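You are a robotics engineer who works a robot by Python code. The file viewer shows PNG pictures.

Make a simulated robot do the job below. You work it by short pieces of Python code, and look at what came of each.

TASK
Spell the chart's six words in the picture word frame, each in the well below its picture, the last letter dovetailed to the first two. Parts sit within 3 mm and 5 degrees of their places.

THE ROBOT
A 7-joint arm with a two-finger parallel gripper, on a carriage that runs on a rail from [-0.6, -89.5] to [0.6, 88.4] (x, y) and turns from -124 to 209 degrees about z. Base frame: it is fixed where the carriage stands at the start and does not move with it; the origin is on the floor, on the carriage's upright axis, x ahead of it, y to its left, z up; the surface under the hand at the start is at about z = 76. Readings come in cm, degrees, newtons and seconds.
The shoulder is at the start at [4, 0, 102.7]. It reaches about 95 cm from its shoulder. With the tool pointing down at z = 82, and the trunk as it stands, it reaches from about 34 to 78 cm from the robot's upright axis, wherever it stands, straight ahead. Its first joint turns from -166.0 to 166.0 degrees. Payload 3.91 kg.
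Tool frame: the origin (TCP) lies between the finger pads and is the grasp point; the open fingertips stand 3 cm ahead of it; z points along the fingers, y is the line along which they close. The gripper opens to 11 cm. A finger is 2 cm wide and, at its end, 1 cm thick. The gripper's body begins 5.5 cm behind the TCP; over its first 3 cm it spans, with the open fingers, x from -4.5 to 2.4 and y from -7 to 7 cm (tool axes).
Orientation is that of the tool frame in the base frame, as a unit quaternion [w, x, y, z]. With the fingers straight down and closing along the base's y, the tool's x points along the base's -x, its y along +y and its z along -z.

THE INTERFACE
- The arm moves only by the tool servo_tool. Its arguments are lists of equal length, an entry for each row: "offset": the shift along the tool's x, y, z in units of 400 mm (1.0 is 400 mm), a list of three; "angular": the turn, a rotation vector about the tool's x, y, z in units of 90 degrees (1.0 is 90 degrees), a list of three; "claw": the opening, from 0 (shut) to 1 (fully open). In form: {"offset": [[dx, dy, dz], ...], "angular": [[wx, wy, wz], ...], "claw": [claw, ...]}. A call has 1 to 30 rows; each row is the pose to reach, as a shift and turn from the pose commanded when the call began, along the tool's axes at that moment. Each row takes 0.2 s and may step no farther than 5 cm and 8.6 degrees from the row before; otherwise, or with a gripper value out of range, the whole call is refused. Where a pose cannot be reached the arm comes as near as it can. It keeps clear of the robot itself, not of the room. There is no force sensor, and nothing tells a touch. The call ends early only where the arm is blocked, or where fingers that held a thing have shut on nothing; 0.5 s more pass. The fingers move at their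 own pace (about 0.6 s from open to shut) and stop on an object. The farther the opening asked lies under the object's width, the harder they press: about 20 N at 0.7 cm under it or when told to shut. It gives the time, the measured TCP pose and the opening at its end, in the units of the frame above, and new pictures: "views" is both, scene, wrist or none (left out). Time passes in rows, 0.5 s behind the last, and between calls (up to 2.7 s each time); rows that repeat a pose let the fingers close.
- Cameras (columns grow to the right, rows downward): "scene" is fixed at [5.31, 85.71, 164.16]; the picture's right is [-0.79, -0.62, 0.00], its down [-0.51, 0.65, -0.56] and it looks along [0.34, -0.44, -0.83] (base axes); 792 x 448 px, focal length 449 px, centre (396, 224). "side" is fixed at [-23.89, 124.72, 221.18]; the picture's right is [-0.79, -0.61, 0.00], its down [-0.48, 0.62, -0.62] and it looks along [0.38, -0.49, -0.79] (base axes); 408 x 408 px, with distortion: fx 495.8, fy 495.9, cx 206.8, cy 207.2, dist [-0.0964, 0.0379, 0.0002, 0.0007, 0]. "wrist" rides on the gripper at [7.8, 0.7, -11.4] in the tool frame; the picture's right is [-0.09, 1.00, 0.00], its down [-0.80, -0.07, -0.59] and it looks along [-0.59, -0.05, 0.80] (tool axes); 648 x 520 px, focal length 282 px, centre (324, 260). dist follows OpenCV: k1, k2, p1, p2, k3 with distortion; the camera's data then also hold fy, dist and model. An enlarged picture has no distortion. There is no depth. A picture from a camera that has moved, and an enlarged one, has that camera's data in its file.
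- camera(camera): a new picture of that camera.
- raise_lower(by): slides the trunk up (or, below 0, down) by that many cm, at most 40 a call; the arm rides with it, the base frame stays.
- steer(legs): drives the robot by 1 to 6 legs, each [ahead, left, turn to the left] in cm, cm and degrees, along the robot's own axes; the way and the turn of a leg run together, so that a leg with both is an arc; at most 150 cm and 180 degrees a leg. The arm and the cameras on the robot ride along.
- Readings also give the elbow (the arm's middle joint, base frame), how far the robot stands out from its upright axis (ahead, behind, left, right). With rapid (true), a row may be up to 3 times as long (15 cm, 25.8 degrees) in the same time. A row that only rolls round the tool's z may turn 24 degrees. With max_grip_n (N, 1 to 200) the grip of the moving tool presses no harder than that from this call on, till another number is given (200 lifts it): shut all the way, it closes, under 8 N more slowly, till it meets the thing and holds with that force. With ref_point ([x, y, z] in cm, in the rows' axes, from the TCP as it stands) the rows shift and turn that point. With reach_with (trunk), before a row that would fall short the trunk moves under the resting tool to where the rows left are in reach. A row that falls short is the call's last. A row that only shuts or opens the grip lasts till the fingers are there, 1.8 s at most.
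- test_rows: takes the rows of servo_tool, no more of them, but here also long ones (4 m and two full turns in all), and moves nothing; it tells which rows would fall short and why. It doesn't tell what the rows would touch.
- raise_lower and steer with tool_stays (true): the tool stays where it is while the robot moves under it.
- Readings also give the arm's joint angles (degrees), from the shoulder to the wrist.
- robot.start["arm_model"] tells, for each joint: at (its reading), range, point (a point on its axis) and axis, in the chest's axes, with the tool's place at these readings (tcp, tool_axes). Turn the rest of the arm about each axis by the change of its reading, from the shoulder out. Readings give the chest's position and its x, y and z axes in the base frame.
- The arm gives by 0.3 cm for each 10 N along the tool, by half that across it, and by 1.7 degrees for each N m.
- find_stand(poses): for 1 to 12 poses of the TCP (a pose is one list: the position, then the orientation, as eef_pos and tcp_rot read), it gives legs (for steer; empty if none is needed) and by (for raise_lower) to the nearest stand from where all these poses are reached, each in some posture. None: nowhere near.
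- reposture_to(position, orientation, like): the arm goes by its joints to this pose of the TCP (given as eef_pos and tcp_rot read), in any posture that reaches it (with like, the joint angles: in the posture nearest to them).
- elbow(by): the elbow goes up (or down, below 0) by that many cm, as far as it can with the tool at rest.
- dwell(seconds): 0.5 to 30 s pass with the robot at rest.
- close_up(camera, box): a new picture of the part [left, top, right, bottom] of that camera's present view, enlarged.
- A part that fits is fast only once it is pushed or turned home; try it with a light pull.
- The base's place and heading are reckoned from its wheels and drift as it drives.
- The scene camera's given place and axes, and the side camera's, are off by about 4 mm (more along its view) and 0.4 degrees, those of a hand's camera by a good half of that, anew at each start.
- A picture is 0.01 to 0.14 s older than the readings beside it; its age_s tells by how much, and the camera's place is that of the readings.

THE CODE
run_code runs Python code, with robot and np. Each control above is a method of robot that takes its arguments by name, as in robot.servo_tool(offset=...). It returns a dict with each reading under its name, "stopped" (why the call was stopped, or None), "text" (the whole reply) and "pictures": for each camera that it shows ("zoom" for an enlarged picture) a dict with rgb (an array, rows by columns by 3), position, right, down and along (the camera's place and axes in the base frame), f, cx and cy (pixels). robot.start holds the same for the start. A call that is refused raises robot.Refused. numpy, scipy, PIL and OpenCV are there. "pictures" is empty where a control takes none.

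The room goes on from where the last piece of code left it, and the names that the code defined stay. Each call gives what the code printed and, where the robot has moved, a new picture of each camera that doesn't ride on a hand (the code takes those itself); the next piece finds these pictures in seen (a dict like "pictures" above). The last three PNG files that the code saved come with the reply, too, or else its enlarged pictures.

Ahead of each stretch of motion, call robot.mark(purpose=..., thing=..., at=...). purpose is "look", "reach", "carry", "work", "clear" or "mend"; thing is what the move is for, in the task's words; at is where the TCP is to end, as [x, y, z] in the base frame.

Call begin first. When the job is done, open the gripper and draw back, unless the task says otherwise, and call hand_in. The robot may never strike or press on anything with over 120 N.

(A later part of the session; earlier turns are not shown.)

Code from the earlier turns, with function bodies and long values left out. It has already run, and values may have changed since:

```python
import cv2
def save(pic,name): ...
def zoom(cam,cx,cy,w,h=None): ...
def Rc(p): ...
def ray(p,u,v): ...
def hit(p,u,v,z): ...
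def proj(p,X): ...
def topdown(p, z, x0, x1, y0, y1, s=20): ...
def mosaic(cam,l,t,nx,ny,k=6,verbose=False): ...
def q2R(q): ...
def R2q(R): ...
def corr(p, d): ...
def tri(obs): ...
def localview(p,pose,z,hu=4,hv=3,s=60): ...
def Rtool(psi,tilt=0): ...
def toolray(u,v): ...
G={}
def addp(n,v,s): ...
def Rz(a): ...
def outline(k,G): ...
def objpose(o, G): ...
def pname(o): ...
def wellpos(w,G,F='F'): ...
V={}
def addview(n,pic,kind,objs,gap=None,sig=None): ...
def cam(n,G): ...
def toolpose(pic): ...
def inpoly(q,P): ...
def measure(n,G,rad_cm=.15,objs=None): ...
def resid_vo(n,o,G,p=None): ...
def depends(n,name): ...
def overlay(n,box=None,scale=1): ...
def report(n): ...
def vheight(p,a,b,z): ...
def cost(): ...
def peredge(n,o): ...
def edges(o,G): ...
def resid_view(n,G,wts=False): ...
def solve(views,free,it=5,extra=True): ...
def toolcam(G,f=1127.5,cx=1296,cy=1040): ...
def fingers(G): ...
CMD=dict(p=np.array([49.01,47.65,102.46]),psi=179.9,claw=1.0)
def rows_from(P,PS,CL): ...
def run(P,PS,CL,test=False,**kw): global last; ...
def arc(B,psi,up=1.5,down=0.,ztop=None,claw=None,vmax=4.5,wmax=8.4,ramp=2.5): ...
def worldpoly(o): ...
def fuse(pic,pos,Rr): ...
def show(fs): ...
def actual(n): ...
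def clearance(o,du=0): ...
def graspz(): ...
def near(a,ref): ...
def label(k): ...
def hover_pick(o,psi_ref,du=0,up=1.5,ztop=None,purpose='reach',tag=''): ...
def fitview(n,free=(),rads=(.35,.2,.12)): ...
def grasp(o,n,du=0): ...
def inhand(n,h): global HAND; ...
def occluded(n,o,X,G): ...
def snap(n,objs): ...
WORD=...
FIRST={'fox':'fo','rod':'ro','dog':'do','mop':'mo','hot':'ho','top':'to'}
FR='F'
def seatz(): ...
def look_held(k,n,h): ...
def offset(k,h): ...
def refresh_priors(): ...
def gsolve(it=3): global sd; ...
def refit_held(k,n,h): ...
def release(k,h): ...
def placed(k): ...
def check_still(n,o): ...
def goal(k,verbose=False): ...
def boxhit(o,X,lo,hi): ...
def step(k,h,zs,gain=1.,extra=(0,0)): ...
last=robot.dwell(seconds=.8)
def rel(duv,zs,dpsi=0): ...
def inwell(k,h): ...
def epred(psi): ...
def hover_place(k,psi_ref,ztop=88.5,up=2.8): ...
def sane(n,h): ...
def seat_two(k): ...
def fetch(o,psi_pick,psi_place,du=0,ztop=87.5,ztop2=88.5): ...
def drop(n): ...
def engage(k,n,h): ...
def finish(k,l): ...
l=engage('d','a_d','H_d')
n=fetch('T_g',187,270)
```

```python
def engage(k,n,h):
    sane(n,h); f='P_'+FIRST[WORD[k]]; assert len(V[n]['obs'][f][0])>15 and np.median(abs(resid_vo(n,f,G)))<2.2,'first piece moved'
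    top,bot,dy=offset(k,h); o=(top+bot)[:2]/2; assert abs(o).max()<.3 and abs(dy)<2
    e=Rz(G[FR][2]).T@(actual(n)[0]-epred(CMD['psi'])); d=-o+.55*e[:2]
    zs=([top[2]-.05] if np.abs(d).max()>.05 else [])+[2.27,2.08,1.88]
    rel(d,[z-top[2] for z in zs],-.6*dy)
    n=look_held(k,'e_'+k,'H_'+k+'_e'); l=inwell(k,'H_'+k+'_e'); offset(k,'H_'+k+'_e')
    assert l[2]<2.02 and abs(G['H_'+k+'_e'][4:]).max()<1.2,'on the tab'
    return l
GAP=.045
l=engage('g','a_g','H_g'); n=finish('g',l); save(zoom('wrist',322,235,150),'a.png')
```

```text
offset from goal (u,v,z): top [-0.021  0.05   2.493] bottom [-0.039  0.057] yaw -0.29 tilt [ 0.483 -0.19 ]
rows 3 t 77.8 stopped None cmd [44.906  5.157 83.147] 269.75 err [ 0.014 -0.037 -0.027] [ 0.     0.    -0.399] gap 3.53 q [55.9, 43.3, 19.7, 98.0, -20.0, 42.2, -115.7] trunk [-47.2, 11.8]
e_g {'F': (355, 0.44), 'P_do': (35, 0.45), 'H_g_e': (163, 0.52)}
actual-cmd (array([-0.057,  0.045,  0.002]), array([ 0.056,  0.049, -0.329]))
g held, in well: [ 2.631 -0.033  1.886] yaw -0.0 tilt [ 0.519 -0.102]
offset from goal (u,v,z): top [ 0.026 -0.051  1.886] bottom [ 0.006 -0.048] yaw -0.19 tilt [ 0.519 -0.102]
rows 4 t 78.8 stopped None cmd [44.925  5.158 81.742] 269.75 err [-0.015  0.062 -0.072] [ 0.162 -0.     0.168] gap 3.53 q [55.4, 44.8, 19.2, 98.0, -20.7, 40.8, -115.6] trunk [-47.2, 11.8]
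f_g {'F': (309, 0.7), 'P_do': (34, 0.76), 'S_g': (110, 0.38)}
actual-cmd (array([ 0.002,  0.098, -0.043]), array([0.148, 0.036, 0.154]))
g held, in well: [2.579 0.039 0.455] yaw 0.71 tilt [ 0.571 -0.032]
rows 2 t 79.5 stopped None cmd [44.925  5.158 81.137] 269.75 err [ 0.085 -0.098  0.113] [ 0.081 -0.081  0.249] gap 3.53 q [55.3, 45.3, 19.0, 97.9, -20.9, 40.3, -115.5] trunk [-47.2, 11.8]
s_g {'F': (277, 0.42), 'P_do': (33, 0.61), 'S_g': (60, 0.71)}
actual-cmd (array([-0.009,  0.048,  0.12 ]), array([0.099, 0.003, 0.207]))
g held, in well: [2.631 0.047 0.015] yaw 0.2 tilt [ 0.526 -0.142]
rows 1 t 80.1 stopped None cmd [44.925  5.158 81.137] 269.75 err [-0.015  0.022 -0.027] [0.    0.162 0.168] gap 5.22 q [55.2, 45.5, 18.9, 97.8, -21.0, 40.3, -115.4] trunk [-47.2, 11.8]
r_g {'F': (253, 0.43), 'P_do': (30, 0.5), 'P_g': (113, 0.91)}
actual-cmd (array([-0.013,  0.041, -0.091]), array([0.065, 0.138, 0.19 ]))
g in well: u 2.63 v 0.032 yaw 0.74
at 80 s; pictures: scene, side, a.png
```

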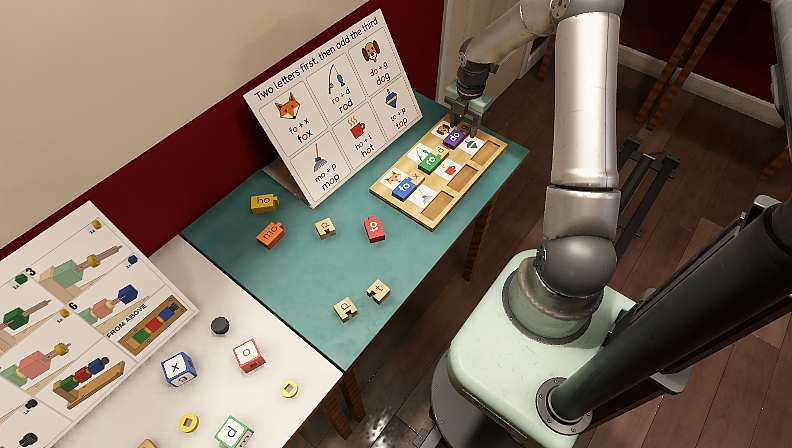

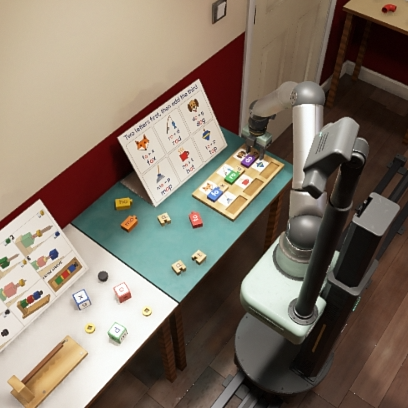

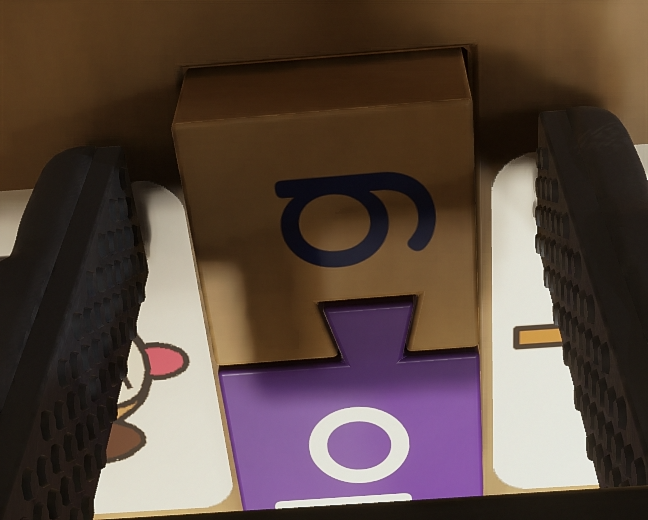

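```python
sC=cam('S0',G)
BL=tri([(sC,440,712),(cam('W0',G),2522,757),(cam('W1',G),802/.6,506/.6)])[0]; BR=tri([(sC,1096,160),(cam('W0',G),1306,795),(cam('W1',G),130/.6,527/.6)])[0]
ew=(BR-BL); Wc=np.linalg.norm(ew); ew/=Wc; d=ray(sC,18,36); o=np.array(sC['position']); TL=o+d*((BL-o)@ew)/(d@ew); eh=TL-BL; Hc=np.linalg.norm(eh); eh/=Hc; en=np.cross(ew,eh); print(BL,BR,TL,Wc,Hc)
def boxpts(lo,hi): return np.stack(np.meshgrid(*[np.linspace(a,b,max(2,int((b-a)/.8)+1)) for a,b in zip(lo,hi)]),-1).reshape(-1,3)
HP=np.vstack([boxpts([-1.1,-4.3,-5.5],[1.1,4.3,3]),boxpts([-4.5,-6,-11.5],[2.4,6,-5.5]),boxpts([3,-1.5,-16],[11,3,-10])]+[np.c_[5*np.cos(np.arange(0,6.3,.2)),5*np.sin(np.arange(0,6.3,.2)),np.full(32,z)] for z in range(-26,-10)])
PP=boxpts([-3.6,-1.8,2],[3.6,1.8,4.2])
def chartdist(P,PS,held=False):
    out=[]
    for p,s in zip(P,PS):
        X=(np.vstack([HP,PP]) if held else HP)@Rtool(s).T+p-BL; a,b,c=X@ew,X@eh,X@en
        out.append(np.sqrt((a-np.clip(a,0,Wc))**2+(b-np.clip(b,0,Hc))**2+c**2).min())
    return np.round(out,1)
BOW=[np.zeros(3),np.zeros(3)]
def arc(B,psi,up=1.5,down=0.,ztop=None,claw=None,vmax=4.5,wmax=8.4,ramp=2.5):
    A=CMD['p']; B=np.array(B,float); A1=A+[0,0,up]; B1=B+[0,0,down]
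    ztop=ztop or max(A1[2],B1[2])+5
    c1=np.array([*A[:2],ztop]); c2=np.array([*B[:2],ztop])
    t=np.linspace(0,1,300)[:,None]; l=np.linspace(0,1,30)[:,None]; f=3*t*t-2*t**3
    Q=np.vstack([A+l*(A1-A),(1-t)**3*A1+3*(1-t)**2*t*c1+3*(1-t)*t*t*c2+t**3*B1+6.75*f*(1-f)*((1-f)*BOW[0]+f*BOW[1]),B1+l*(B-B1)])
    f=np.r_[np.zeros(30),f.ravel(),np.ones(30)]; Y=CMD['psi']+f*(psi-CMD['psi'])
    s=np.r_[0,np.cumsum(np.maximum(np.linalg.norm(np.diff(Q,axis=0),axis=1)/vmax,abs(np.diff(Y))/wmax)+1e-9)]
    r2=ramp+1.5; N=max(int(np.ceil(s[-1]+(ramp+r2)/2)),7); tt=np.linspace(0,N,N*20+1)
    v=np.minimum(1,np.minimum(tt/ramp,(N-tt)/r2)); S=np.r_[0,np.cumsum((v[1:]+v[:-1])/2)]; S=(S/S[-1]*s[-1])[20::20]
    P=np.stack([np.interp(S,s,Q[:,i]) for i in range(3)],1); PS=np.interp(S,s,Y)
    claw=CMD['claw'] if claw is None else claw
    CL=CMD['claw']+(claw-CMD['claw'])*np.clip(np.arange(1,N+1)/(N*.5),0,1)
    return list(P),list(PS),list(CL)
def dry(A,pa,B,pb,bow,held,**kw):
    old=dict(CMD); CMD.update(p=np.array(A,float),psi=pa); BOW[:]=[np.array(b,float) for b in bow]
    try: P,PS,_=arc(B,pb,**kw)
    finally: CMD.update(old); BOW[:]=[np.zeros(3),np.zeros(3)]
    print(chartdist(P,PS,held)); return P
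Z=(0,0,0)
dry(CMD['p'],CMD['psi'],[61.9,59.8,82.8],272.6,[Z,(-4,0,0)],False,ztop=89)
dry([61.9,59.8,80.2],272.6,[36.2,31.3,82.4],270,[Z,Z],True,up=2.8,down=1.7,ztop=88.5)
dry([36.2,31.3,81.2],270,[53.2,50.6,82.8],155.6,[Z,Z],False,ztop=87.5)
dry([36.2,27,81.2],90,[70.5,55.05,82.8],47.2,[Z,(-3,7,0)],False,ztop=87.5)
dry([70.5,55.05,80.2],47.2,[36.2,20.5,82.4],90,[(-4,8,0),Z],True,up=2.8,down=1.7,ztop=88.5)
print(G['T_ho'],chartdist([np.array([70.5,55.05,80.2]),np.array([70.0,54.5,80.2])],[47.2]*2))
```

```text
[59.853 47.908 76.549] [57.606  5.986 76.518] [ 75.034  47.075 102.365] 41.982460019984096 29.95982638149436
[8.7 9.3 9.2 9.1 8.9 8.7 8.4 8.  7.4 6.5 5.3 3.8 4.9 7.2 6.3 5.3 5. ]
[ 4.1  5.4  6.   4.8  5.5  7.5  9.8 12.  14.2 16.3 18.  19.  18.7 18.6]
[18.6 18.5 17.7 16.8 15.9 15.1 14.4 13.7 13.1 12.5 11.9 11.3 10.7  9.6  8.5  7.8  7.2  6.9]
[18.3 17.8 15.7 13.7 11.9 10.2  8.3  6.3  4.7  3.9  3.2  1.3  0.9  1.   1.2]
[ 1.8  0.9  1.1  3.6  3.9  5.   6.6  8.4 10.  11.4 12.8 14.2 15.8 17.4 18.4 18.1 18. ]
[  70.031   54.468 -132.823] [2.1 1.5]
at 80 s; pictures: none, as the robot has not moved
```

```python
def fetch(o,psi_pick,psi_place,du=0,ztop=87.5,ztop2=88.5,bow1=(Z,Z),bow2=(Z,Z)):
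    k=pname(o); print('clearance',clearance(o,du))
    try:
        BOW[:]=[np.array(b,float) for b in bow1]
        n=hover_pick(o,psi_pick,du=du,ztop=ztop); save(overlay(n,[0,0,2592,1250],.45),'a.png'); check_still(n,o)
        m=grasp(o,n,du); assert 3.35<last['finger_gap']<3.7
        assert len(V[m]['obs']['G_'+k][0])>60 and np.median(abs(resid_vo(m,'G_'+k,G)))<2
        BOW[:]=[np.array(b,float) for b in bow2]
        n=hover_place(k,psi_place,ztop=ztop2); save(overlay(n,[0,0,2592,1250],.5),'b.png'); return n
    finally: BOW[:]=[np.zeros(3),np.zeros(3)]
n=fetch('T_mo',272,270,ztop=89,bow1=(Z,(-4,0,0)))
zh=zoom('scene',*proj(robot.start['pictures']['scene'],CMD['p']+[0,0,10]),260); save(zh,'c.png'); CMDh=dict(CMD)
```

```text
clearance (4.5, 'T_ho')
rows 17 t 84.0 stopped None cmd [61.892 59.765 82.861] 272.58 err [ 0.158 -0.075 -0.081] [-0.004  0.162  0.179] gap 5.22 q [-4.4, 51.4, 21.4, 82.5, -21.7, 50.3, -60.3] trunk [-47.2, 11.8]
h_mo {'T_ho': (328, 1.05), 'T_mo': (208, 0.76), 'T_p1': (190, 0.38), 'T_p2': (9, 1.97)}
actual-cmd (array([ 0.062,  0.045, -0.047]), array([-0.063,  0.189,  0.132]))
rows 5 t 85.6 stopped None cmd [61.8   59.72  80.268] 272.44 err [-0.    -0.03  -0.048] [-0.003  0.162  0.148] gap 3.53 q [-4.9, 53.7, 20.6, 82.8, -22.4, 47.8, -59.8] trunk [-47.2, 11.8]
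g_mo {'T_ho': (367, 1.15), 'T_p1': (196, 0.63), 'G_mo': (194, 0.56)}
actual-cmd (array([ 0.011,  0.031, -0.072]), array([-0.018,  0.239,  0.209]))
in hand [-0.011  0.011  2.03 ] yaw 0.23 tilt [0.181 0.154]
rows 15 t 88.9 stopped None cmd [36.338 31.246 82.27 ] 269.78 err [-0.018 -0.016 -0.13 ] [-0.162  0.162  0.062] gap 3.49 q [32.7, 25.1, 17.1, 138.1, -22.8, 19.2, -85.5] trunk [-47.2, 11.8]
a_mo {'F': (406, 0.42), 'P_fo': (110, 0.64), 'P_x': (131, 0.47), 'P_ro': (50, 3.39), 'H_mo': (191, 0.46)}
actual-cmd (array([-0.031, -0.072, -0.113]), array([-0.133,  0.07 ,  0.078]))
offset from goal (u,v,z): top [0.19  0.005 1.   ] bottom [0.183 0.007] yaw 0.14 tilt [ 0.203 -0.052]
at 89 s; pictures: scene, side, a.png, b.png, c.png
```

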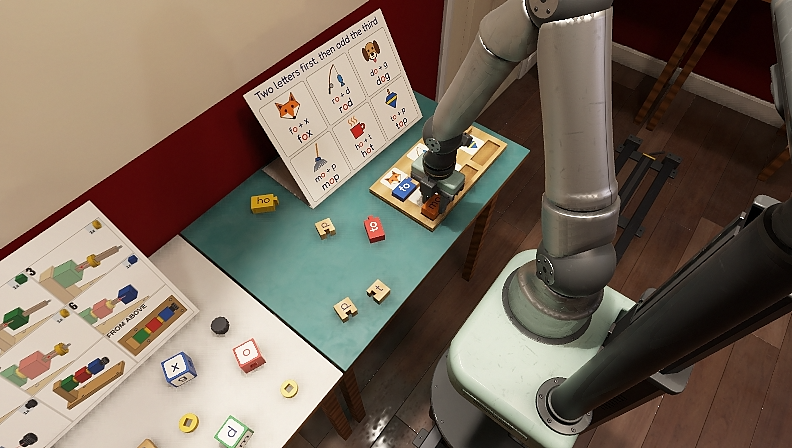

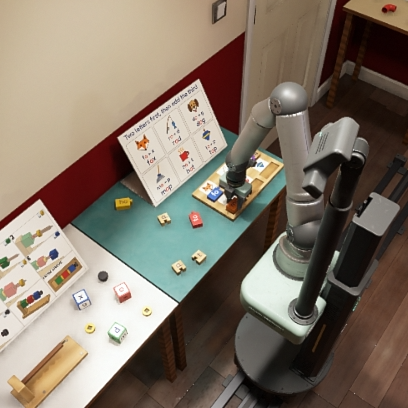

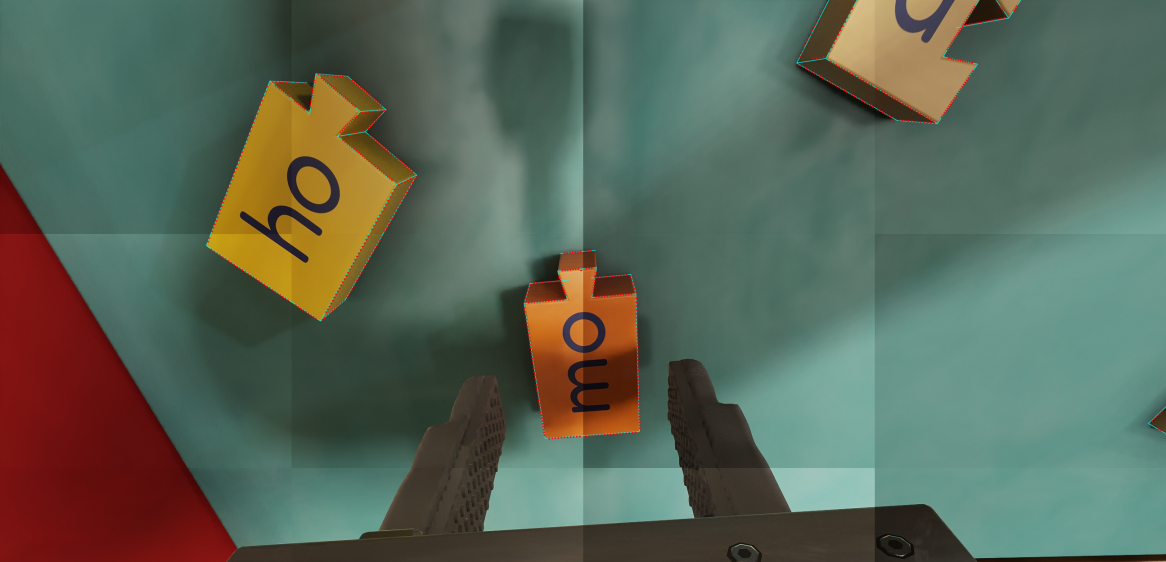

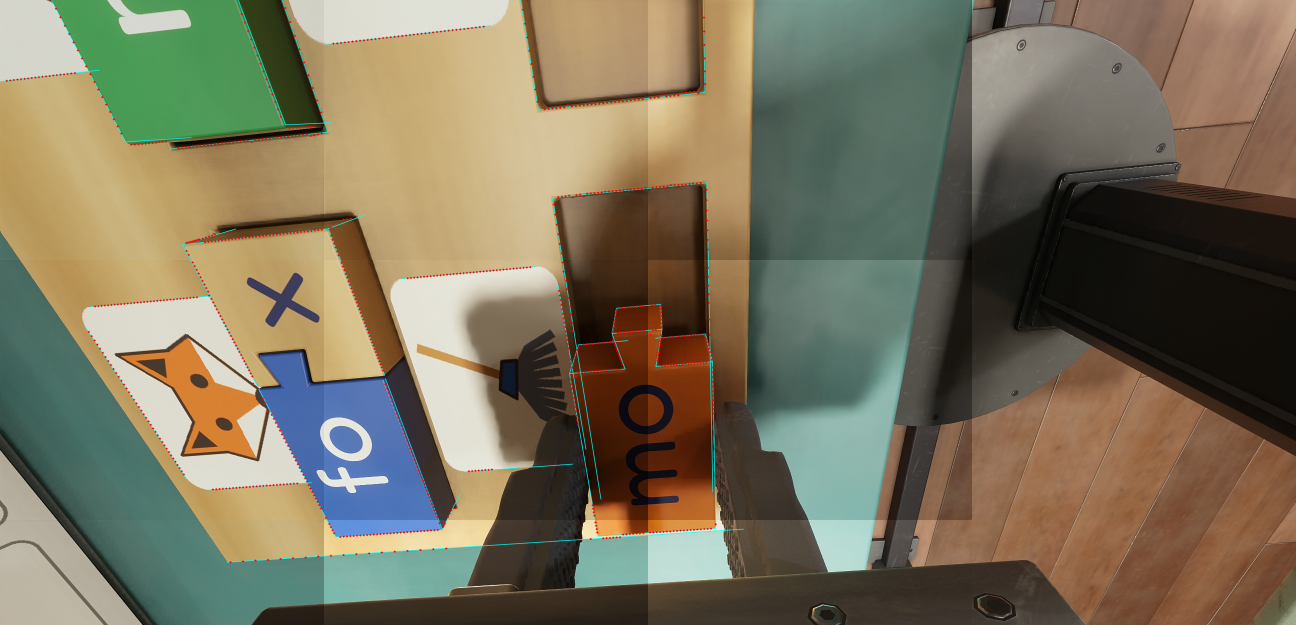

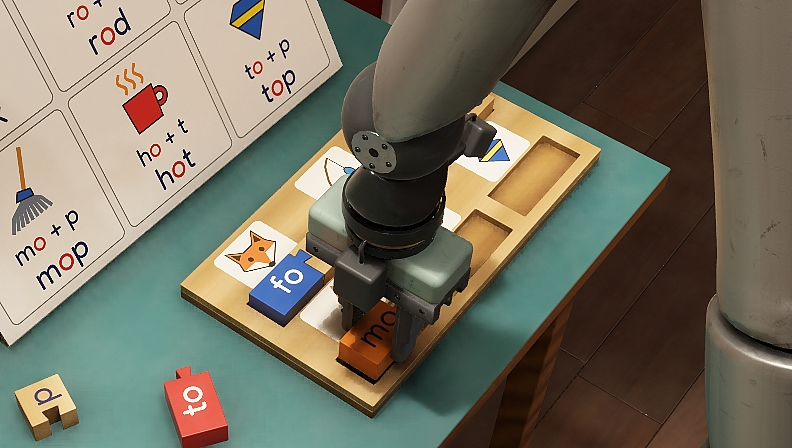

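```python
def seat_two(k):
    n='a_'+k; h='H_'+k; sane(n,h); l=inwell(k,h); dy=G[h][2]-G[FR][2]
    assert abs(l[0]+1.8)<.3 and abs(l[1])<.3 and abs(dy)<2
    e=Rz(G[FR][2]).T@(actual(n)[0]-epred(CMD['psi']))
    d=np.array([-1.80-l[0]+.55*e[0],-l[1]+.55*e[1]])
    zs=([l[2]-.05] if np.abs(d).max()>.05 else [])+[.78,.42]
    rel(d,[z-l[2] for z in zs],-.6*dy)
    n=look_held(k,'f_'+k,'S_'+k); l=inwell(k,'S_'+k); assert l[2]<.64,'on the rim'
    rel((.5*(-1.82-l[0]),-.5*l[1]),[z-l[2] for z in(.18,-.03)])
    n=look_held(k,'s_'+k,'S_'+k); l=inwell(k,'S_'+k); assert l[2]<.13
    drop('f_'+k); drop('s_'+k)
    return release(k,'S_'+k)
n=seat_two('mo'); save(overlay(n,[700,400,1900,1250],.6),'c.png')
n=fetch('T_p1',155,90); goal('p1',True)
```

```text
mo held, in well: [-1.65   0.005  1.   ] yaw 0.14 tilt [ 0.203 -0.052]
rows 3 t 89.8 stopped None cmd [36.339 31.326 81.689] 269.69 err [-0.009 -0.016 -0.029] [-0.243  0.082  0.149] gap 3.49 q [31.8, 25.9, 16.3, 138.1, -23.5, 18.3, -84.7] trunk [-47.2, 11.8]
f_mo {'F': (411, 0.4), 'P_fo': (109, 0.63), 'P_x': (128, 0.55), 'P_ro': (47, 3.41), 'S_mo': (152, 0.43)}
actual-cmd (array([-0.018, -0.024, -0.025]), array([-0.163,  0.008,  0.208]))
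mo held, in well: [-1.775  0.021  0.512] yaw 0.18 tilt [ 0.034 -0.098]
rows 2 t 90.5 stopped None cmd [36.328 31.349 81.147] 269.69 err [0.052 0.041 0.043] [-0.243  0.082  0.149] gap 3.49 q [30.7, 26.7, 15.3, 138.1, -24.1, 17.5, -83.8] trunk [-47.2, 11.8]
s_mo {'F': (406, 0.35), 'P_fo': (111, 0.55), 'P_x': (129, 0.56), 'P_ro': (45, 3.69), 'S_mo': (143, 0.51)}
actual-cmd (array([-0.003,  0.033,  0.04 ]), array([-0.256,  0.038,  0.09 ]))
mo held, in well: [-1.845  0.025  0.049] yaw 0.1 tilt [-0.116 -0.083]
rows 1 t 91.1 stopped None cmd [36.328 31.349 81.147] 269.69 err [ 0.072 -0.059 -0.057] [-0.162  0.162  0.23 ] gap 5.2 q [30.7, 26.8, 15.2, 138.1, -24.1, 17.4, -83.8] trunk [-47.2, 11.8]
r_mo {'F': (415, 0.41), 'P_fo': (100, 0.61), 'P_x': (130, 0.57), 'P_ro': (58, 3.66), 'P_mo': (190, 1.05)}
actual-cmd (array([ 0.005,  0.045, -0.076]), array([-0.158,  0.092,  0.142]))
mo in well: u -1.846 v 0.032 yaw 0.17
clearance (5.22, 'T_to')
rows 18 t 95.2 stopped None cmd [53.255 50.621 82.861] 155.63 err [-0.025 -0.021 -0.191] [0.    0.    0.021] gap 5.2 q [-15.6, 37.6, -5.8, 107.6, 6.0, 35.2, 30.4] trunk [-47.2, 11.8]
h_p1 {'F': (208, 0.32), 'T_to': (290, 1.15), 'T_p1': (197, 0.73), 'P_fo': (80, 0.53), 'P_x': (3, 0.56)}
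actual-cmd (array([-0.025, -0.057, -0.142]), array([-0.16 , -0.054, -0.077]))
rows 5 t 96.6 stopped None cmd [53.251 50.678 80.363] 155.71 err [ 0.049  0.042 -0.063] [ 0.     0.    -0.056] gap 3.56 q [-15.3, 40.5, -5.4, 107.3, 6.4, 32.5, 30.1] trunk [-47.2, 11.8]
g_p1 {'F': (124, 0.59), 'T_to': (319, 0.73), 'P_fo': (31, 0.62), 'G_p1': (176, 0.63)}
actual-cmd (array([ 0.092, -0.072, -0.081]), array([-0.16 , -0.077, -0.103]))
in hand [0.087 0.009 2.129] yaw -179.8 tilt [ 0.18  -0.073]
rows 14 t 99.7 stopped None cmd [36.323 26.846 83.769] 89.83 err [ 0.057 -0.056 -0.009] [0.081 0.081 0.009] gap 3.56 q [4.4, 24.1, -21.8, 135.4, 22.5, 23.7, 44.8] trunk [-47.2, 11.8]
a_p1 {'F': (455, 0.21), 'P_fo': (128, 1.87), 'P_x': (99, 0.5), 'P_ro': (73, 0.75), 'P_mo': (118, 1.22), 'H_p1': (169, 0.39)}
actual-cmd (array([-0.029, -0.009,  0.114]), array([ 0.11 , -0.012,  0.036]))
offset from goal (u,v,z): top [0.006 0.012 2.574] bottom [0.007 0.018] yaw 0.15 tilt [-0.027 -0.164]
dovetail place in well: u 2.594 (wall at 2.71) v 0.041 yaw 0.17
at 100 s; pictures: scene, side, c.png, a.png, b.png
```

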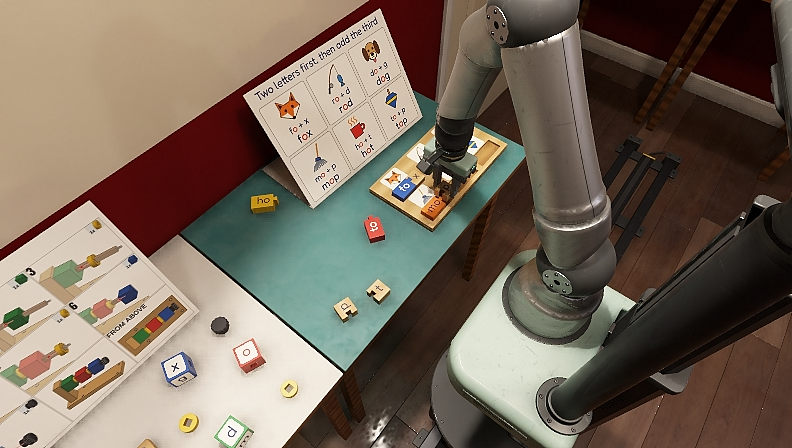

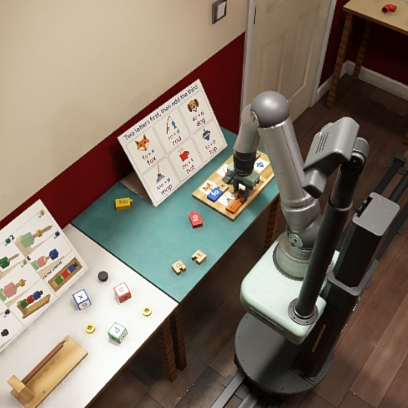

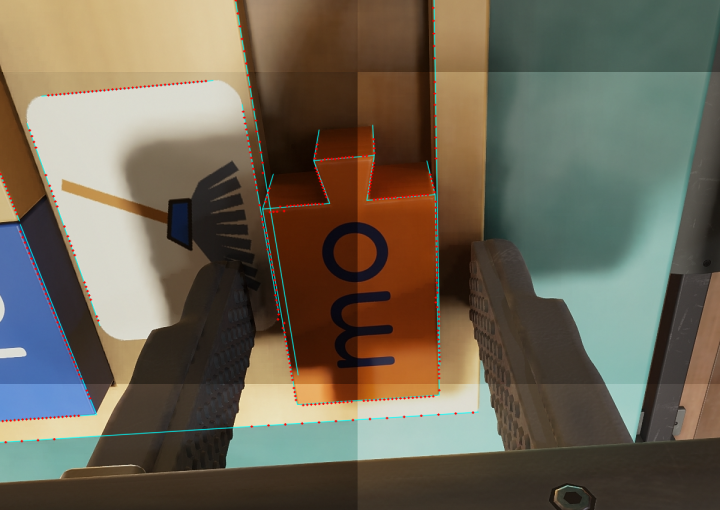

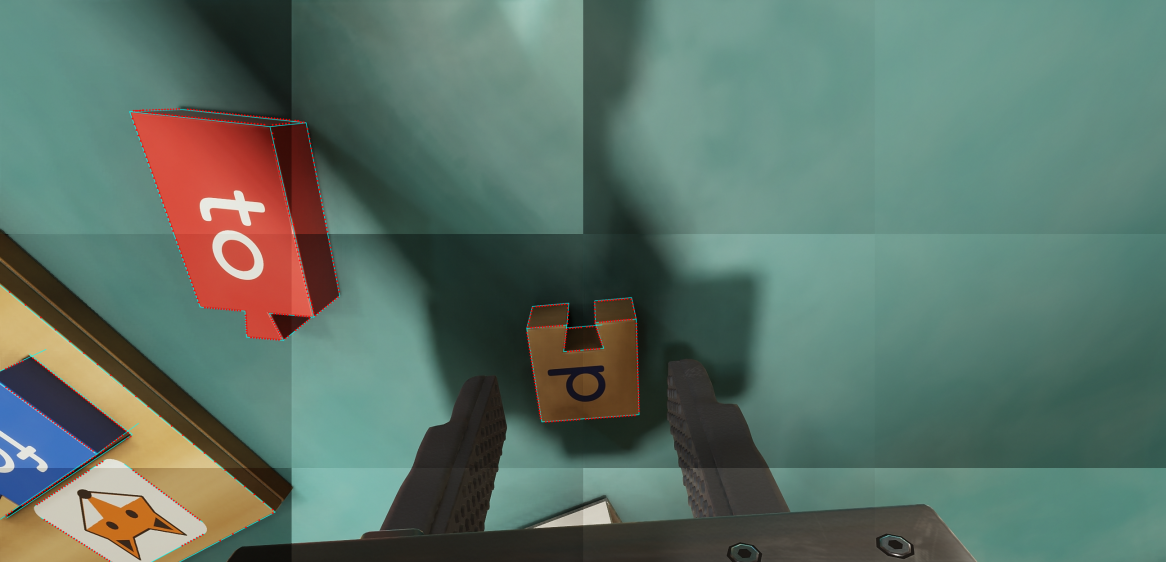

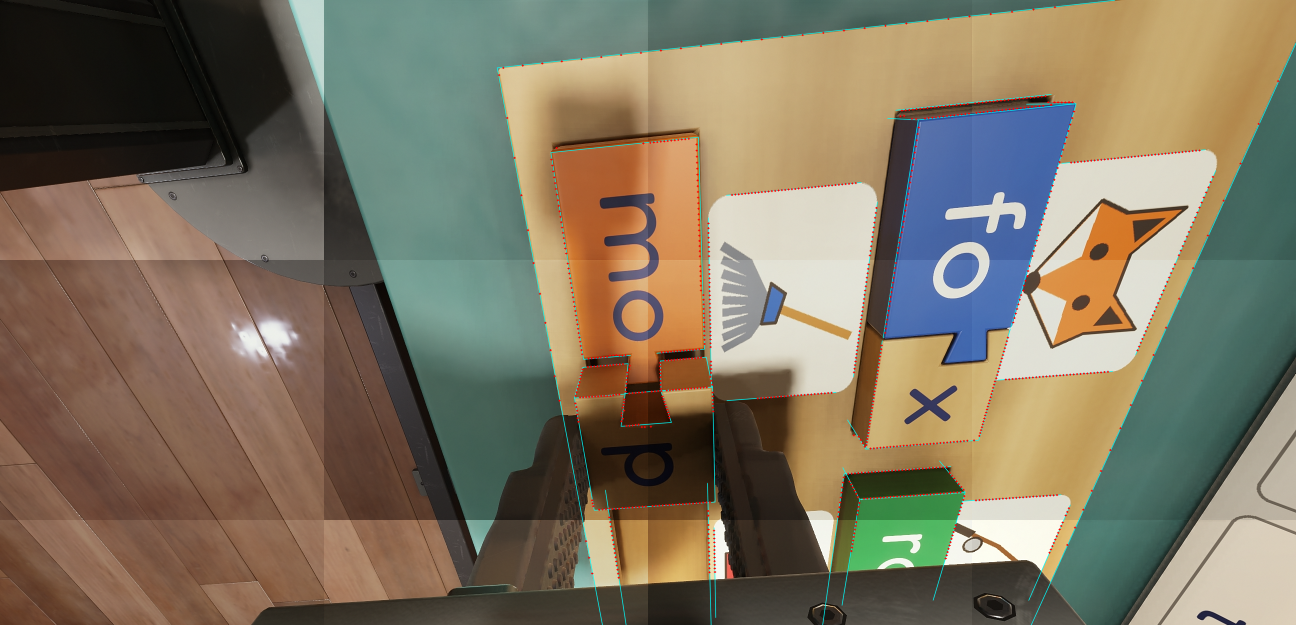

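```python
solve(['a_p1','r_mo'],['v_a_p1','v_r_mo','P_mo','H_p1'],3,False); placed('mo')
l=engage('p1','a_p1','H_p1'); n=finish('p1',l); save(zoom('wrist',322,200,190),'a.png')
HP=np.vstack([boxpts([-1.1,-4.3,-5.5],[1.1,4.3,3]),boxpts([-2.4,-5.9,-11.5],[2.4,5.9,-5.5]),boxpts([-4.6,-2.1,-12.5],[0,2.1,-5.5]),boxpts([3,-1.5,-16],[11,3,-10])]+[np.c_[4.5*np.cos(np.arange(0,6.3,.2)),4.5*np.sin(np.arange(0,6.3,.2)),np.full(32,z)] for z in range(-26,-10)])
c,R=objpose('T_ho',G); gh=c+R@[-1.0,0,0]; print(gh)
dry(CMD['p'],CMD['psi'],[*gh[:2],82.8],47.2,[(0,3,0),(-2,6,0)],False,ztop=86.5)
dry([*gh[:2],80.2],47.2,[36.2,20.5,82.4],90,[(-3,7,0),(0,3,0)],True,up=2.8,down=1.7,ztop=88)
```

```text
mo in well: u -1.847 v 0.02 yaw 0.27
offset from goal (u,v,z): top [0.007 0.016 2.576] bottom [0.008 0.022] yaw 0.1 tilt [-0.027 -0.163]
rows 3 t 100.5 stopped None cmd [36.309 26.857 83.073] 89.77 err [-0.089 -0.007  0.047] [0.081 0.081 0.07 ] gap 3.56 q [5.4, 25.2, -20.7, 135.4, 23.5, 22.6, 43.9] trunk [-47.2, 11.8]
e_p1 {'F': (446, 0.28), 'P_fo': (129, 1.94), 'P_x': (102, 0.47), 'P_ro': (68, 0.8), 'P_mo': (116, 0.82), 'H_p1_e': (124, 0.43)}
actual-cmd (array([-0.045, -0.028,  0.05 ]), array([ 0.088, -0.06 ,  0.082]))
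p1 held, in well: [2.608 0.024 1.816] yaw 0.2 tilt [-0.008 -0.149]
offset from goal (u,v,z): top [ 0.015 -0.01   1.816] bottom [ 0.015 -0.004] yaw 0.07 tilt [-0.008 -0.149]
rows 4 t 101.6 stopped None cmd [36.294 26.857 81.738] 89.77 err [-0.114  0.003  0.052] [0.081 0.081 0.07 ] gap 3.56 q [7.4, 27.2, -18.6, 135.5, 25.3, 20.3, 42.1] trunk [-47.2, 11.8]
f_p1 {'F': (433, 0.23), 'P_fo': (133, 2.37), 'P_x': (108, 0.43), 'P_ro': (57, 0.99), 'P_mo': (117, 2.89), 'S_p1': (101, 0.33)}
actual-cmd (array([-0.097, -0.051,  0.005]), array([ 0.103, -0.046,  0.079]))
p1 held, in well: [ 2.623 -0.042  0.444] yaw 0.2 tilt [ 0.051 -0.09 ]
rows 2 t 102.2 stopped None cmd [36.294 26.857 81.143] 89.77 err [-0.004 -0.007  0.057] [0.081 0.081 0.07 ] gap 3.56 q [7.9, 27.9, -17.9, 135.5, 25.9, 19.6, 41.6] trunk [-47.2, 11.8]
s_p1 {'F': (432, 0.28), 'P_fo': (133, 2.26), 'P_x': (110, 0.54), 'P_ro': (54, 1.12), 'P_mo': (116, 3.21), 'S_p1': (40, 0.15)}
actual-cmd (array([-0.081, -0.043,  0.151]), array([ 0.069, -0.074,  0.039]))
p1 held, in well: [ 2.598 -0.023  0.013] yaw 0.35 tilt [-0.081 -0.18 ]
rows 1 t 103.2 stopped None cmd [36.294 26.857 81.143] 89.77 err [ 0.026 -0.057 -0.023] [0.081 0.081 0.07 ] gap 5.25 q [8.0, 28.1, -17.8, 135.5, 26.0, 19.4, 41.5] trunk [-47.2, 11.8]
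r_p1 {'F': (422, 0.26), 'P_fo': (131, 2.32), 'P_x': (111, 0.51), 'P_ro': (42, 1.3), 'P_mo': (117, 3.31), 'P_p1': (82, 0.45)}
actual-cmd (array([-0.065, -0.05 ,  0.012]), array([ 0.035, -0.078,  0.037]))
p1 in well: u 2.612 v -0.019 yaw -0.01
[70.711 55.201 78.149]
[18.2 17.7 15.9 14.  12.1 10.3  8.3  6.1  4.3  3.4  3.1  2.9  2.7  3.   3. ]
[ 3.   3.   2.8  3.3  3.4  4.6  6.4  8.4 10.1 11.7 13.2 14.7 16.2 17.5 18.4 18.1 18. ]
at 103 s; pictures: scene, side, a.png
```

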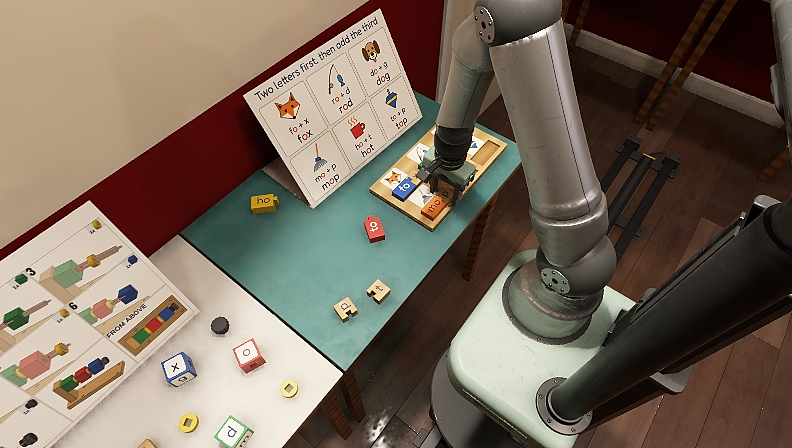

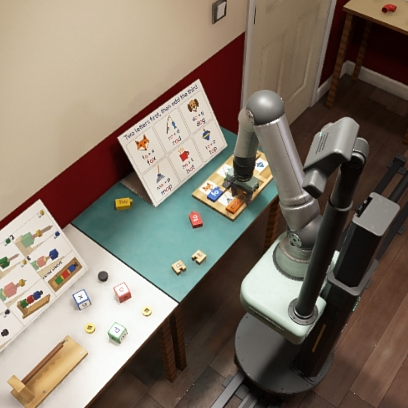

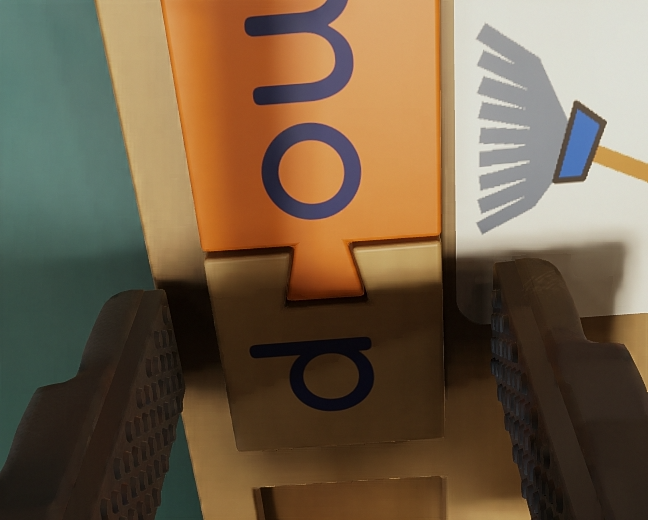

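```python
w=cam('W0',G); print('skirting foot',hit(w,1000,697,0),hit(w,1065,693,0))
xs=hit(w,1030,695,0)[0]; d=ray(w,1030,726); o=np.array(w['position']); zb=(o+d*(xs-o[0])/d[0])[2]; print('skirting top z',zb,'wall',hit(w,1030,743,zb))
p=cam('h_mo',G); print('table back edge',hit(p,0,163/.45,76),hit(p,237/.45,547/.45,76))
u=proj(corr(robot.start['pictures']['scene'],G['scene']),CMD['p']+Rtool(CMD['psi'])@[6,0,-13]); z=corr(zoom('scene',*u,132),G['scene']); im=z['rgb'].copy()
import itertools
C=np.array(list(itertools.product([6.7,10.5],[-.8,2.3],[-14.4,-10.5]))); uv=proj(z,C@Rtool(CMD['psi']).T+CMD['p'])
for i in range(8):
    for j in range(i):
        if (C[i]!=C[j]).sum()==1: cv2.line(im,tuple(uv[i].astype(int)),tuple(uv[j].astype(int)),(0,255,255),1)
save(im,'a.png')
for du in(0,-.5,-1): 
    gh=c+R@[du,0,0]; print(du,(C@Rtool(47.2).T+gh)[:,0].max(),chartdist([np.array([*gh[:2],z_]) for z_ in(80.2,83,85)],[47.2]*3))
```

```text
skirting foot [ 78.193 -27.312   0.   ] [ 78.371 -20.563  -0.   ]
skirting top z 9.057951164809182 wall [ 79.93  -22.762   9.058]
table back edge [79.882 52.922 76.   ] [79.96  69.683 76.   ]
0 78.85250683568772 [2.2 2.2 1.8]
-0.5 79.19237570380467 [2.6 2.6 2.2]
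-1 79.53224457192162 [3.  3.  2.7]
at 103 s; pictures: a.png
```

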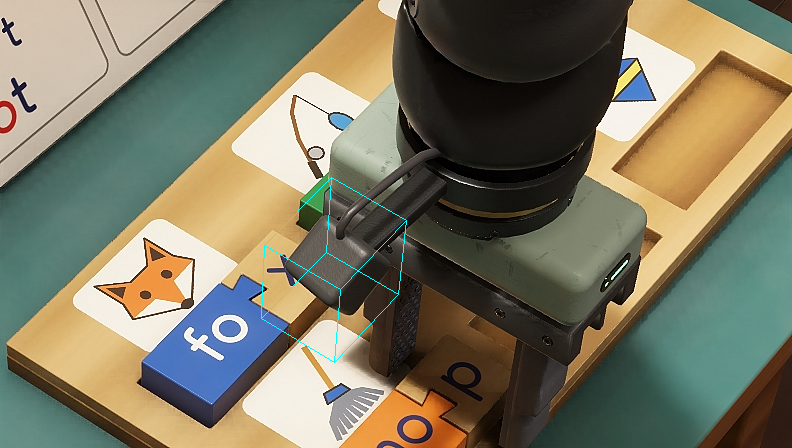

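```python
gh=c.copy(); b1=[(0,3,0),(-2,6.5,0)]; b2=[(-3,7,0),(0,3,0)]
P=dry(CMD['p'],CMD['psi'],[*gh[:2],82.8],47.2,b1,False,ztop=86.5)
P2=dry([*gh[:2],80.2],47.2,[36.2,20.5,82.4],90,b2,True,up=2.8,down=1.7,ztop=87.5); print(np.array(P2).round(1).tolist())
n=fetch('T_ho',47,90,du=0,ztop=86.5,ztop2=87.5,bow1=b1,bow2=b2)
```

```text
[18.2 17.8 16.  14.1 12.3 10.5  8.6  6.4  4.7  3.6  3.2  2.4  2.   2.3  2.2]
[ 2.2  2.2  2.1  3.2  3.2  4.6  6.5  8.5 10.2 11.7 13.2 14.6 16.1 17.5 18.4 18.1 18. ]
[[70.0, 54.5, 81.0], [69.8, 54.5, 83.5], [66.2, 55.1, 84.9], [62.0, 54.7, 85.6], [58.2, 53.3, 86.1], [54.8, 50.8, 86.3], [51.9, 47.7, 86.5], [49.5, 44.3, 86.5], [47.3, 40.7, 86.5], [45.3, 37.1, 86.4], [43.3, 33.3, 86.3], [41.4, 29.6, 86.0], [39.4, 26.0, 85.7], [37.6, 22.8, 85.2], [36.3, 20.7, 84.4], [36.2, 20.5, 82.9], [36.2, 20.5, 82.4]]
clearance (23.06, 'T_to')
rows 15 t 106.5 stopped None cmd [70.061 54.468 82.861] 47.18 err [ 0.089  0.022 -0.151] [-0.151  0.059  0.003] gap 5.25 q [-26.8, 63.0, -31.3, 62.3, 31.3, 62.4, 128.4] trunk [-47.2, 11.8]
h_ho {'T_ho': (202, 0.25)}
actual-cmd (array([ 0.059,  0.011, -0.208]), array([-0.165,  0.047, -0.027]))
rows 5 t 108.1 stopped None cmd [69.971 54.457 80.429] 47.2 err [ 0.069  0.173 -0.069] [-0.21  -0.092  0.081] gap 3.51 q [-26.7, 64.6, -30.6, 63.0, 31.8, 60.1, 127.9] trunk [-47.2, 11.8]
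g_ho {'G_ho': (178, 0.4)}
actual-cmd (array([-0.038,  0.113, -0.066]), array([-0.152, -0.087,  0.129]))
in hand [0.058 0.008 2.205] yaw -179.86 tilt [0.125 0.219]
rows 18 t 112.1 stopped None cmd [36.232 20.478 82.444] 89.68 err [-0.052  0.132 -0.014] [ 0.162 -0.163 -0.166] gap 3.5 q [14.3, 28.8, -20.9, 130.4, 25.0, 24.5, 34.5] trunk [-47.2, 11.8]
a_ho {'F': (440, 0.28), 'P_fo': (6, 6.46), 'P_x': (123, 0.47), 'P_ro': (130, 0.38), 'P_d': (39, 0.6), 'P_mo': (17, 4.62), 'P_p1': (118, 1.22), 'H_ho': (162, 0.71)}
actual-cmd (array([-0.092,  0.079, -0.014]), array([ 0.095, -0.178, -0.181]))
offset from goal (u,v,z): top [-0.039 -0.044  1.049] bottom [-0.046 -0.045] yaw -0.17 tilt [0.174 0.036]
at 112 s; pictures: scene, side, a.png, b.png
```

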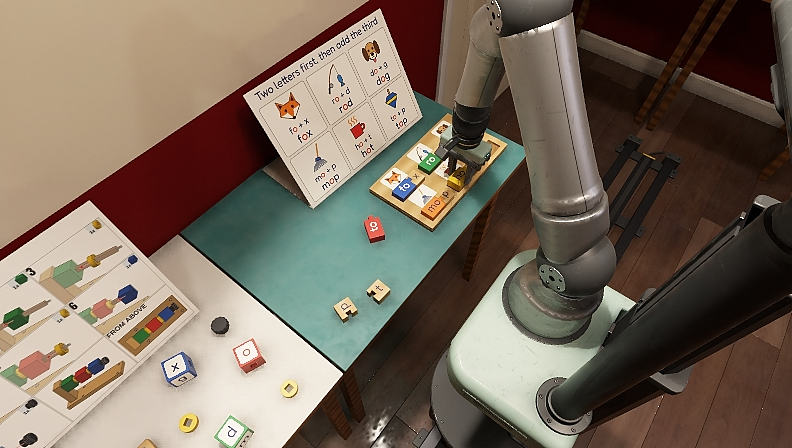

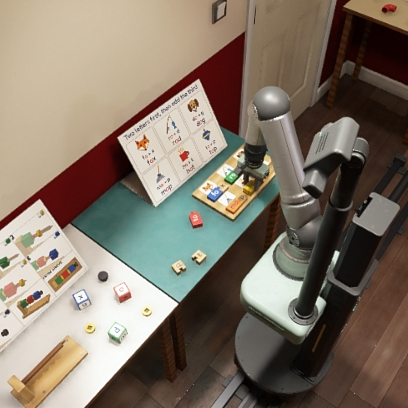

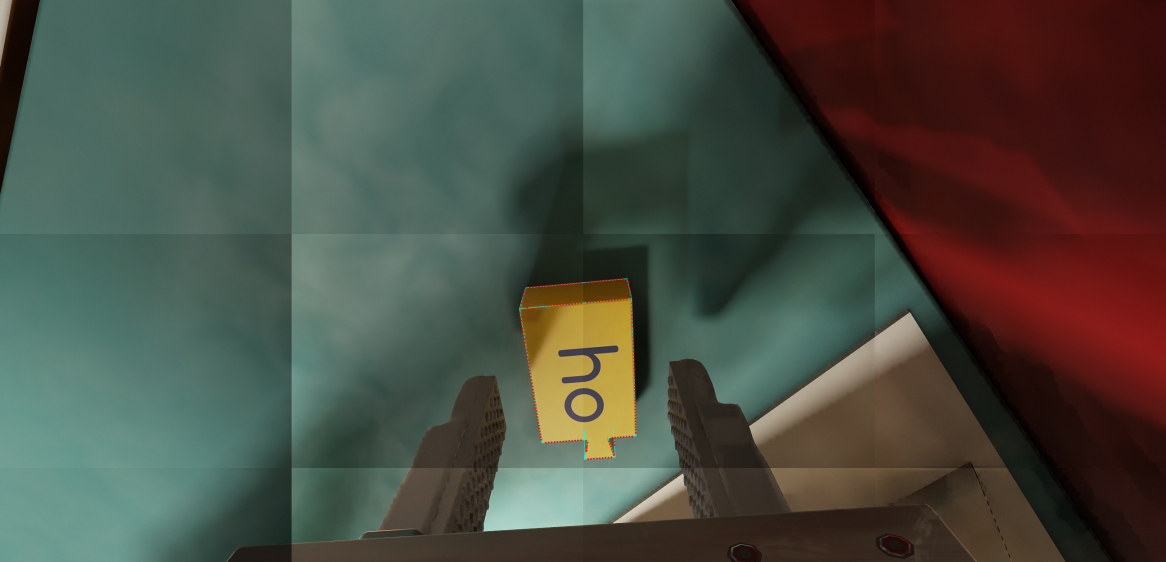

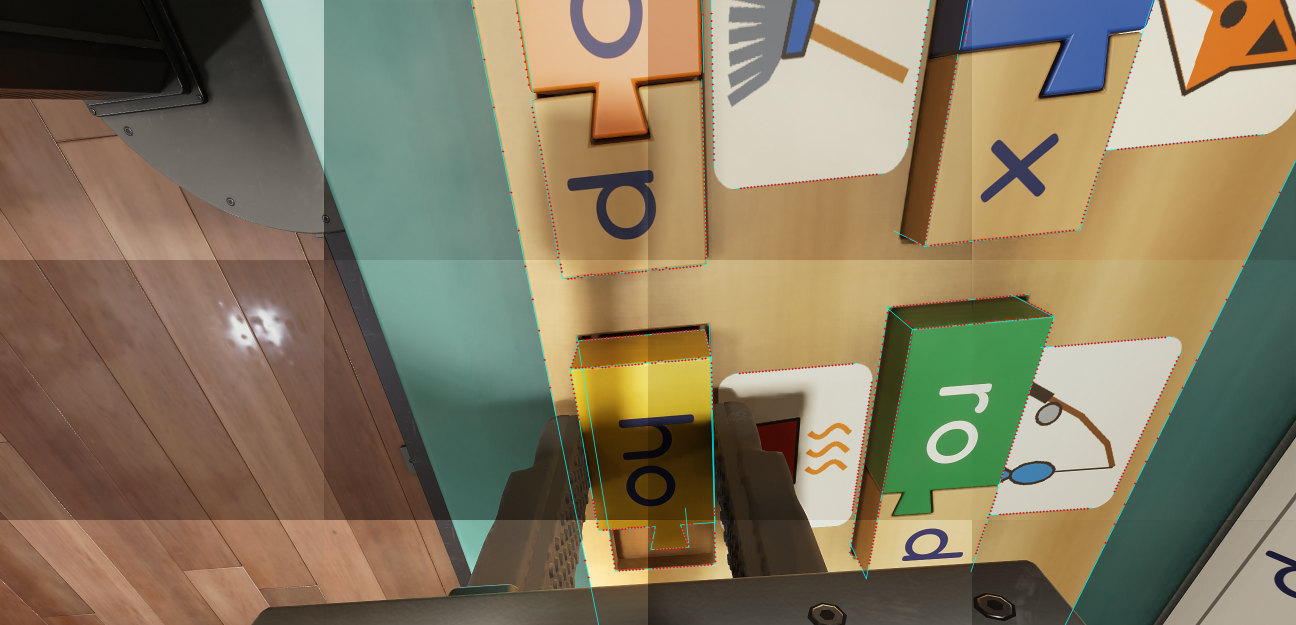

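```python
n=seat_two('ho'); save(overlay(n,[700,400,1900,1250],.6),'c.png')
bo=[(1.5,0,0),(1.5,0,0)]
n=fetch('T_t',86,90,bow1=bo,bow2=bo); goal('t',True)
```

```text
ho held, in well: [-1.879 -0.044  1.049] yaw -0.17 tilt [0.174 0.036]
rows 2 t 112.8 stopped None cmd [36.247 20.451 81.815] 89.78 err [-0.047 -0.061 -0.045] [ 0.081 -0.243 -0.105] gap 3.5 q [15.3, 29.7, -20.1, 130.3, 25.7, 23.5, 33.7] trunk [-47.2, 11.8]
f_ho {'F': (459, 0.31), 'P_fo': (3, 6.95), 'P_x': (122, 0.56), 'P_ro': (130, 0.46), 'P_d': (33, 0.53), 'P_mo': (13, 4.75), 'P_p1': (117, 1.01), 'S_ho': (126, 0.8)}
actual-cmd (array([-0.092, -0.02 , -0.04 ]), array([ 0.071, -0.248, -0.268]))
ho held, in well: [-1.749 -0.025  0.383] yaw -0.16 tilt [ 0.27  -0.028]
rows 2 t 113.4 stopped None cmd [36.259 20.486 81.402] 89.78 err [-0.029 -0.036 -0.042] [ 0.081 -0.243 -0.268] gap 3.48 q [15.6, 30.2, -19.6, 130.3, 26.1, 23.0, 33.4] trunk [-47.2, 11.8]
s_ho {'F': (412, 0.3), 'P_fo': (3, 7.12), 'P_x': (120, 0.5), 'P_ro': (132, 0.41), 'P_d': (27, 0.45), 'P_mo': (14, 4.98), 'P_p1': (116, 1.1), 'S_ho': (123, 0.71)}
actual-cmd (array([-0.061,  0.009, -0.001]), array([ 0.088, -0.267, -0.303]))
ho held, in well: [-1.824  0.018  0.02 ] yaw -0.19 tilt [ 0.143 -0.045]
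rows 1 t 114.0 stopped None cmd [36.259 20.486 81.402] 89.78 err [-0.039 -0.036 -0.042] [ 0.081 -0.243  0.057] gap 5.21 q [15.7, 30.2, -19.4, 130.3, 26.0, 22.9, 33.1] trunk [-47.2, 11.8]
r_ho {'F': (433, 0.26), 'P_fo': (4, 7.12), 'P_x': (120, 0.48), 'P_ro': (131, 0.42), 'P_d': (15, 0.74), 'P_mo': (14, 4.87), 'P_p1': (117, 1.11), 'P_ho': (170, 0.77)}
actual-cmd (array([-0.07 ,  0.007, -0.004]), array([ 0.074, -0.279,  0.174]))
ho in well: u -1.813 v 0.016 yaw -0.17
clearance (4.34, 'T_p2')
rows 12 t 116.9 stopped None cmd [33.404 55.548 82.861] 86.43 err [0.216 0.012 0.059] [-0.078  0.084 -0.074] gap 5.21 q [-44.9, 23.5, -20.0, 139.8, 23.6, 19.7, 97.5] trunk [-47.2, 11.8]
h_t {'T_to': (12, 0.88), 'T_t': (191, 0.69), 'T_p2': (183, 0.21)}
actual-cmd (array([0.01 , 0.038, 0.019]), array([-0.094,  0.106, -0.05 ]))
rows 5 t 118.5 stopped None cmd [33.364 55.509 80.202] 86.48 err [0.106 0.011 0.138] [-0.078  0.083 -0.041] gap 3.5 q [-40.2, 27.6, -15.1, 139.9, 27.3, 15.1, 93.7] trunk [-47.2, 11.8]
g_t {'T_p2': (166, 0.28), 'G_t': (167, 0.66)}
actual-cmd (array([-0.019, -0.03 ,  0.078]), array([-0.109,  0.083, -0.058]))
in hand [ 0.093 -0.003  2.124] yaw -179.76 tilt [ 0.184 -0.062]
rows 15 t 121.8 stopped None cmd [36.215 16.016 83.764] 89.7 err [-0.045 -0.006  0.086] [ 0.081  0.081 -0.348] gap 3.5 q [16.9, 29.8, -24.6, 125.6, 24.8, 29.4, 29.9] trunk [-47.2, 11.8]
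a_t {'F': (438, 0.21), 'P_x': (2, 4.2), 'P_ro': (131, 2.36), 'P_d': (98, 0.61), 'P_do': (75, 0.4), 'P_p1': (47, 0.93), 'P_ho': (102, 0.65), 'H_t': (167, 0.35)}
actual-cmd (array([-0.16 ,  0.027, -0.029]), array([ 0.003,  0.098, -0.31 ]))
offset from goal (u,v,z): top [-0.033 -0.123  2.451] bottom [-0.028 -0.122] yaw -0.39 tilt [-0.125 -0.016]
dovetail place in well: u 2.628 (wall at 2.71) v 0.007 yaw -0.17
at 122 s; pictures: scene, side, c.png, a.png, b.png
```

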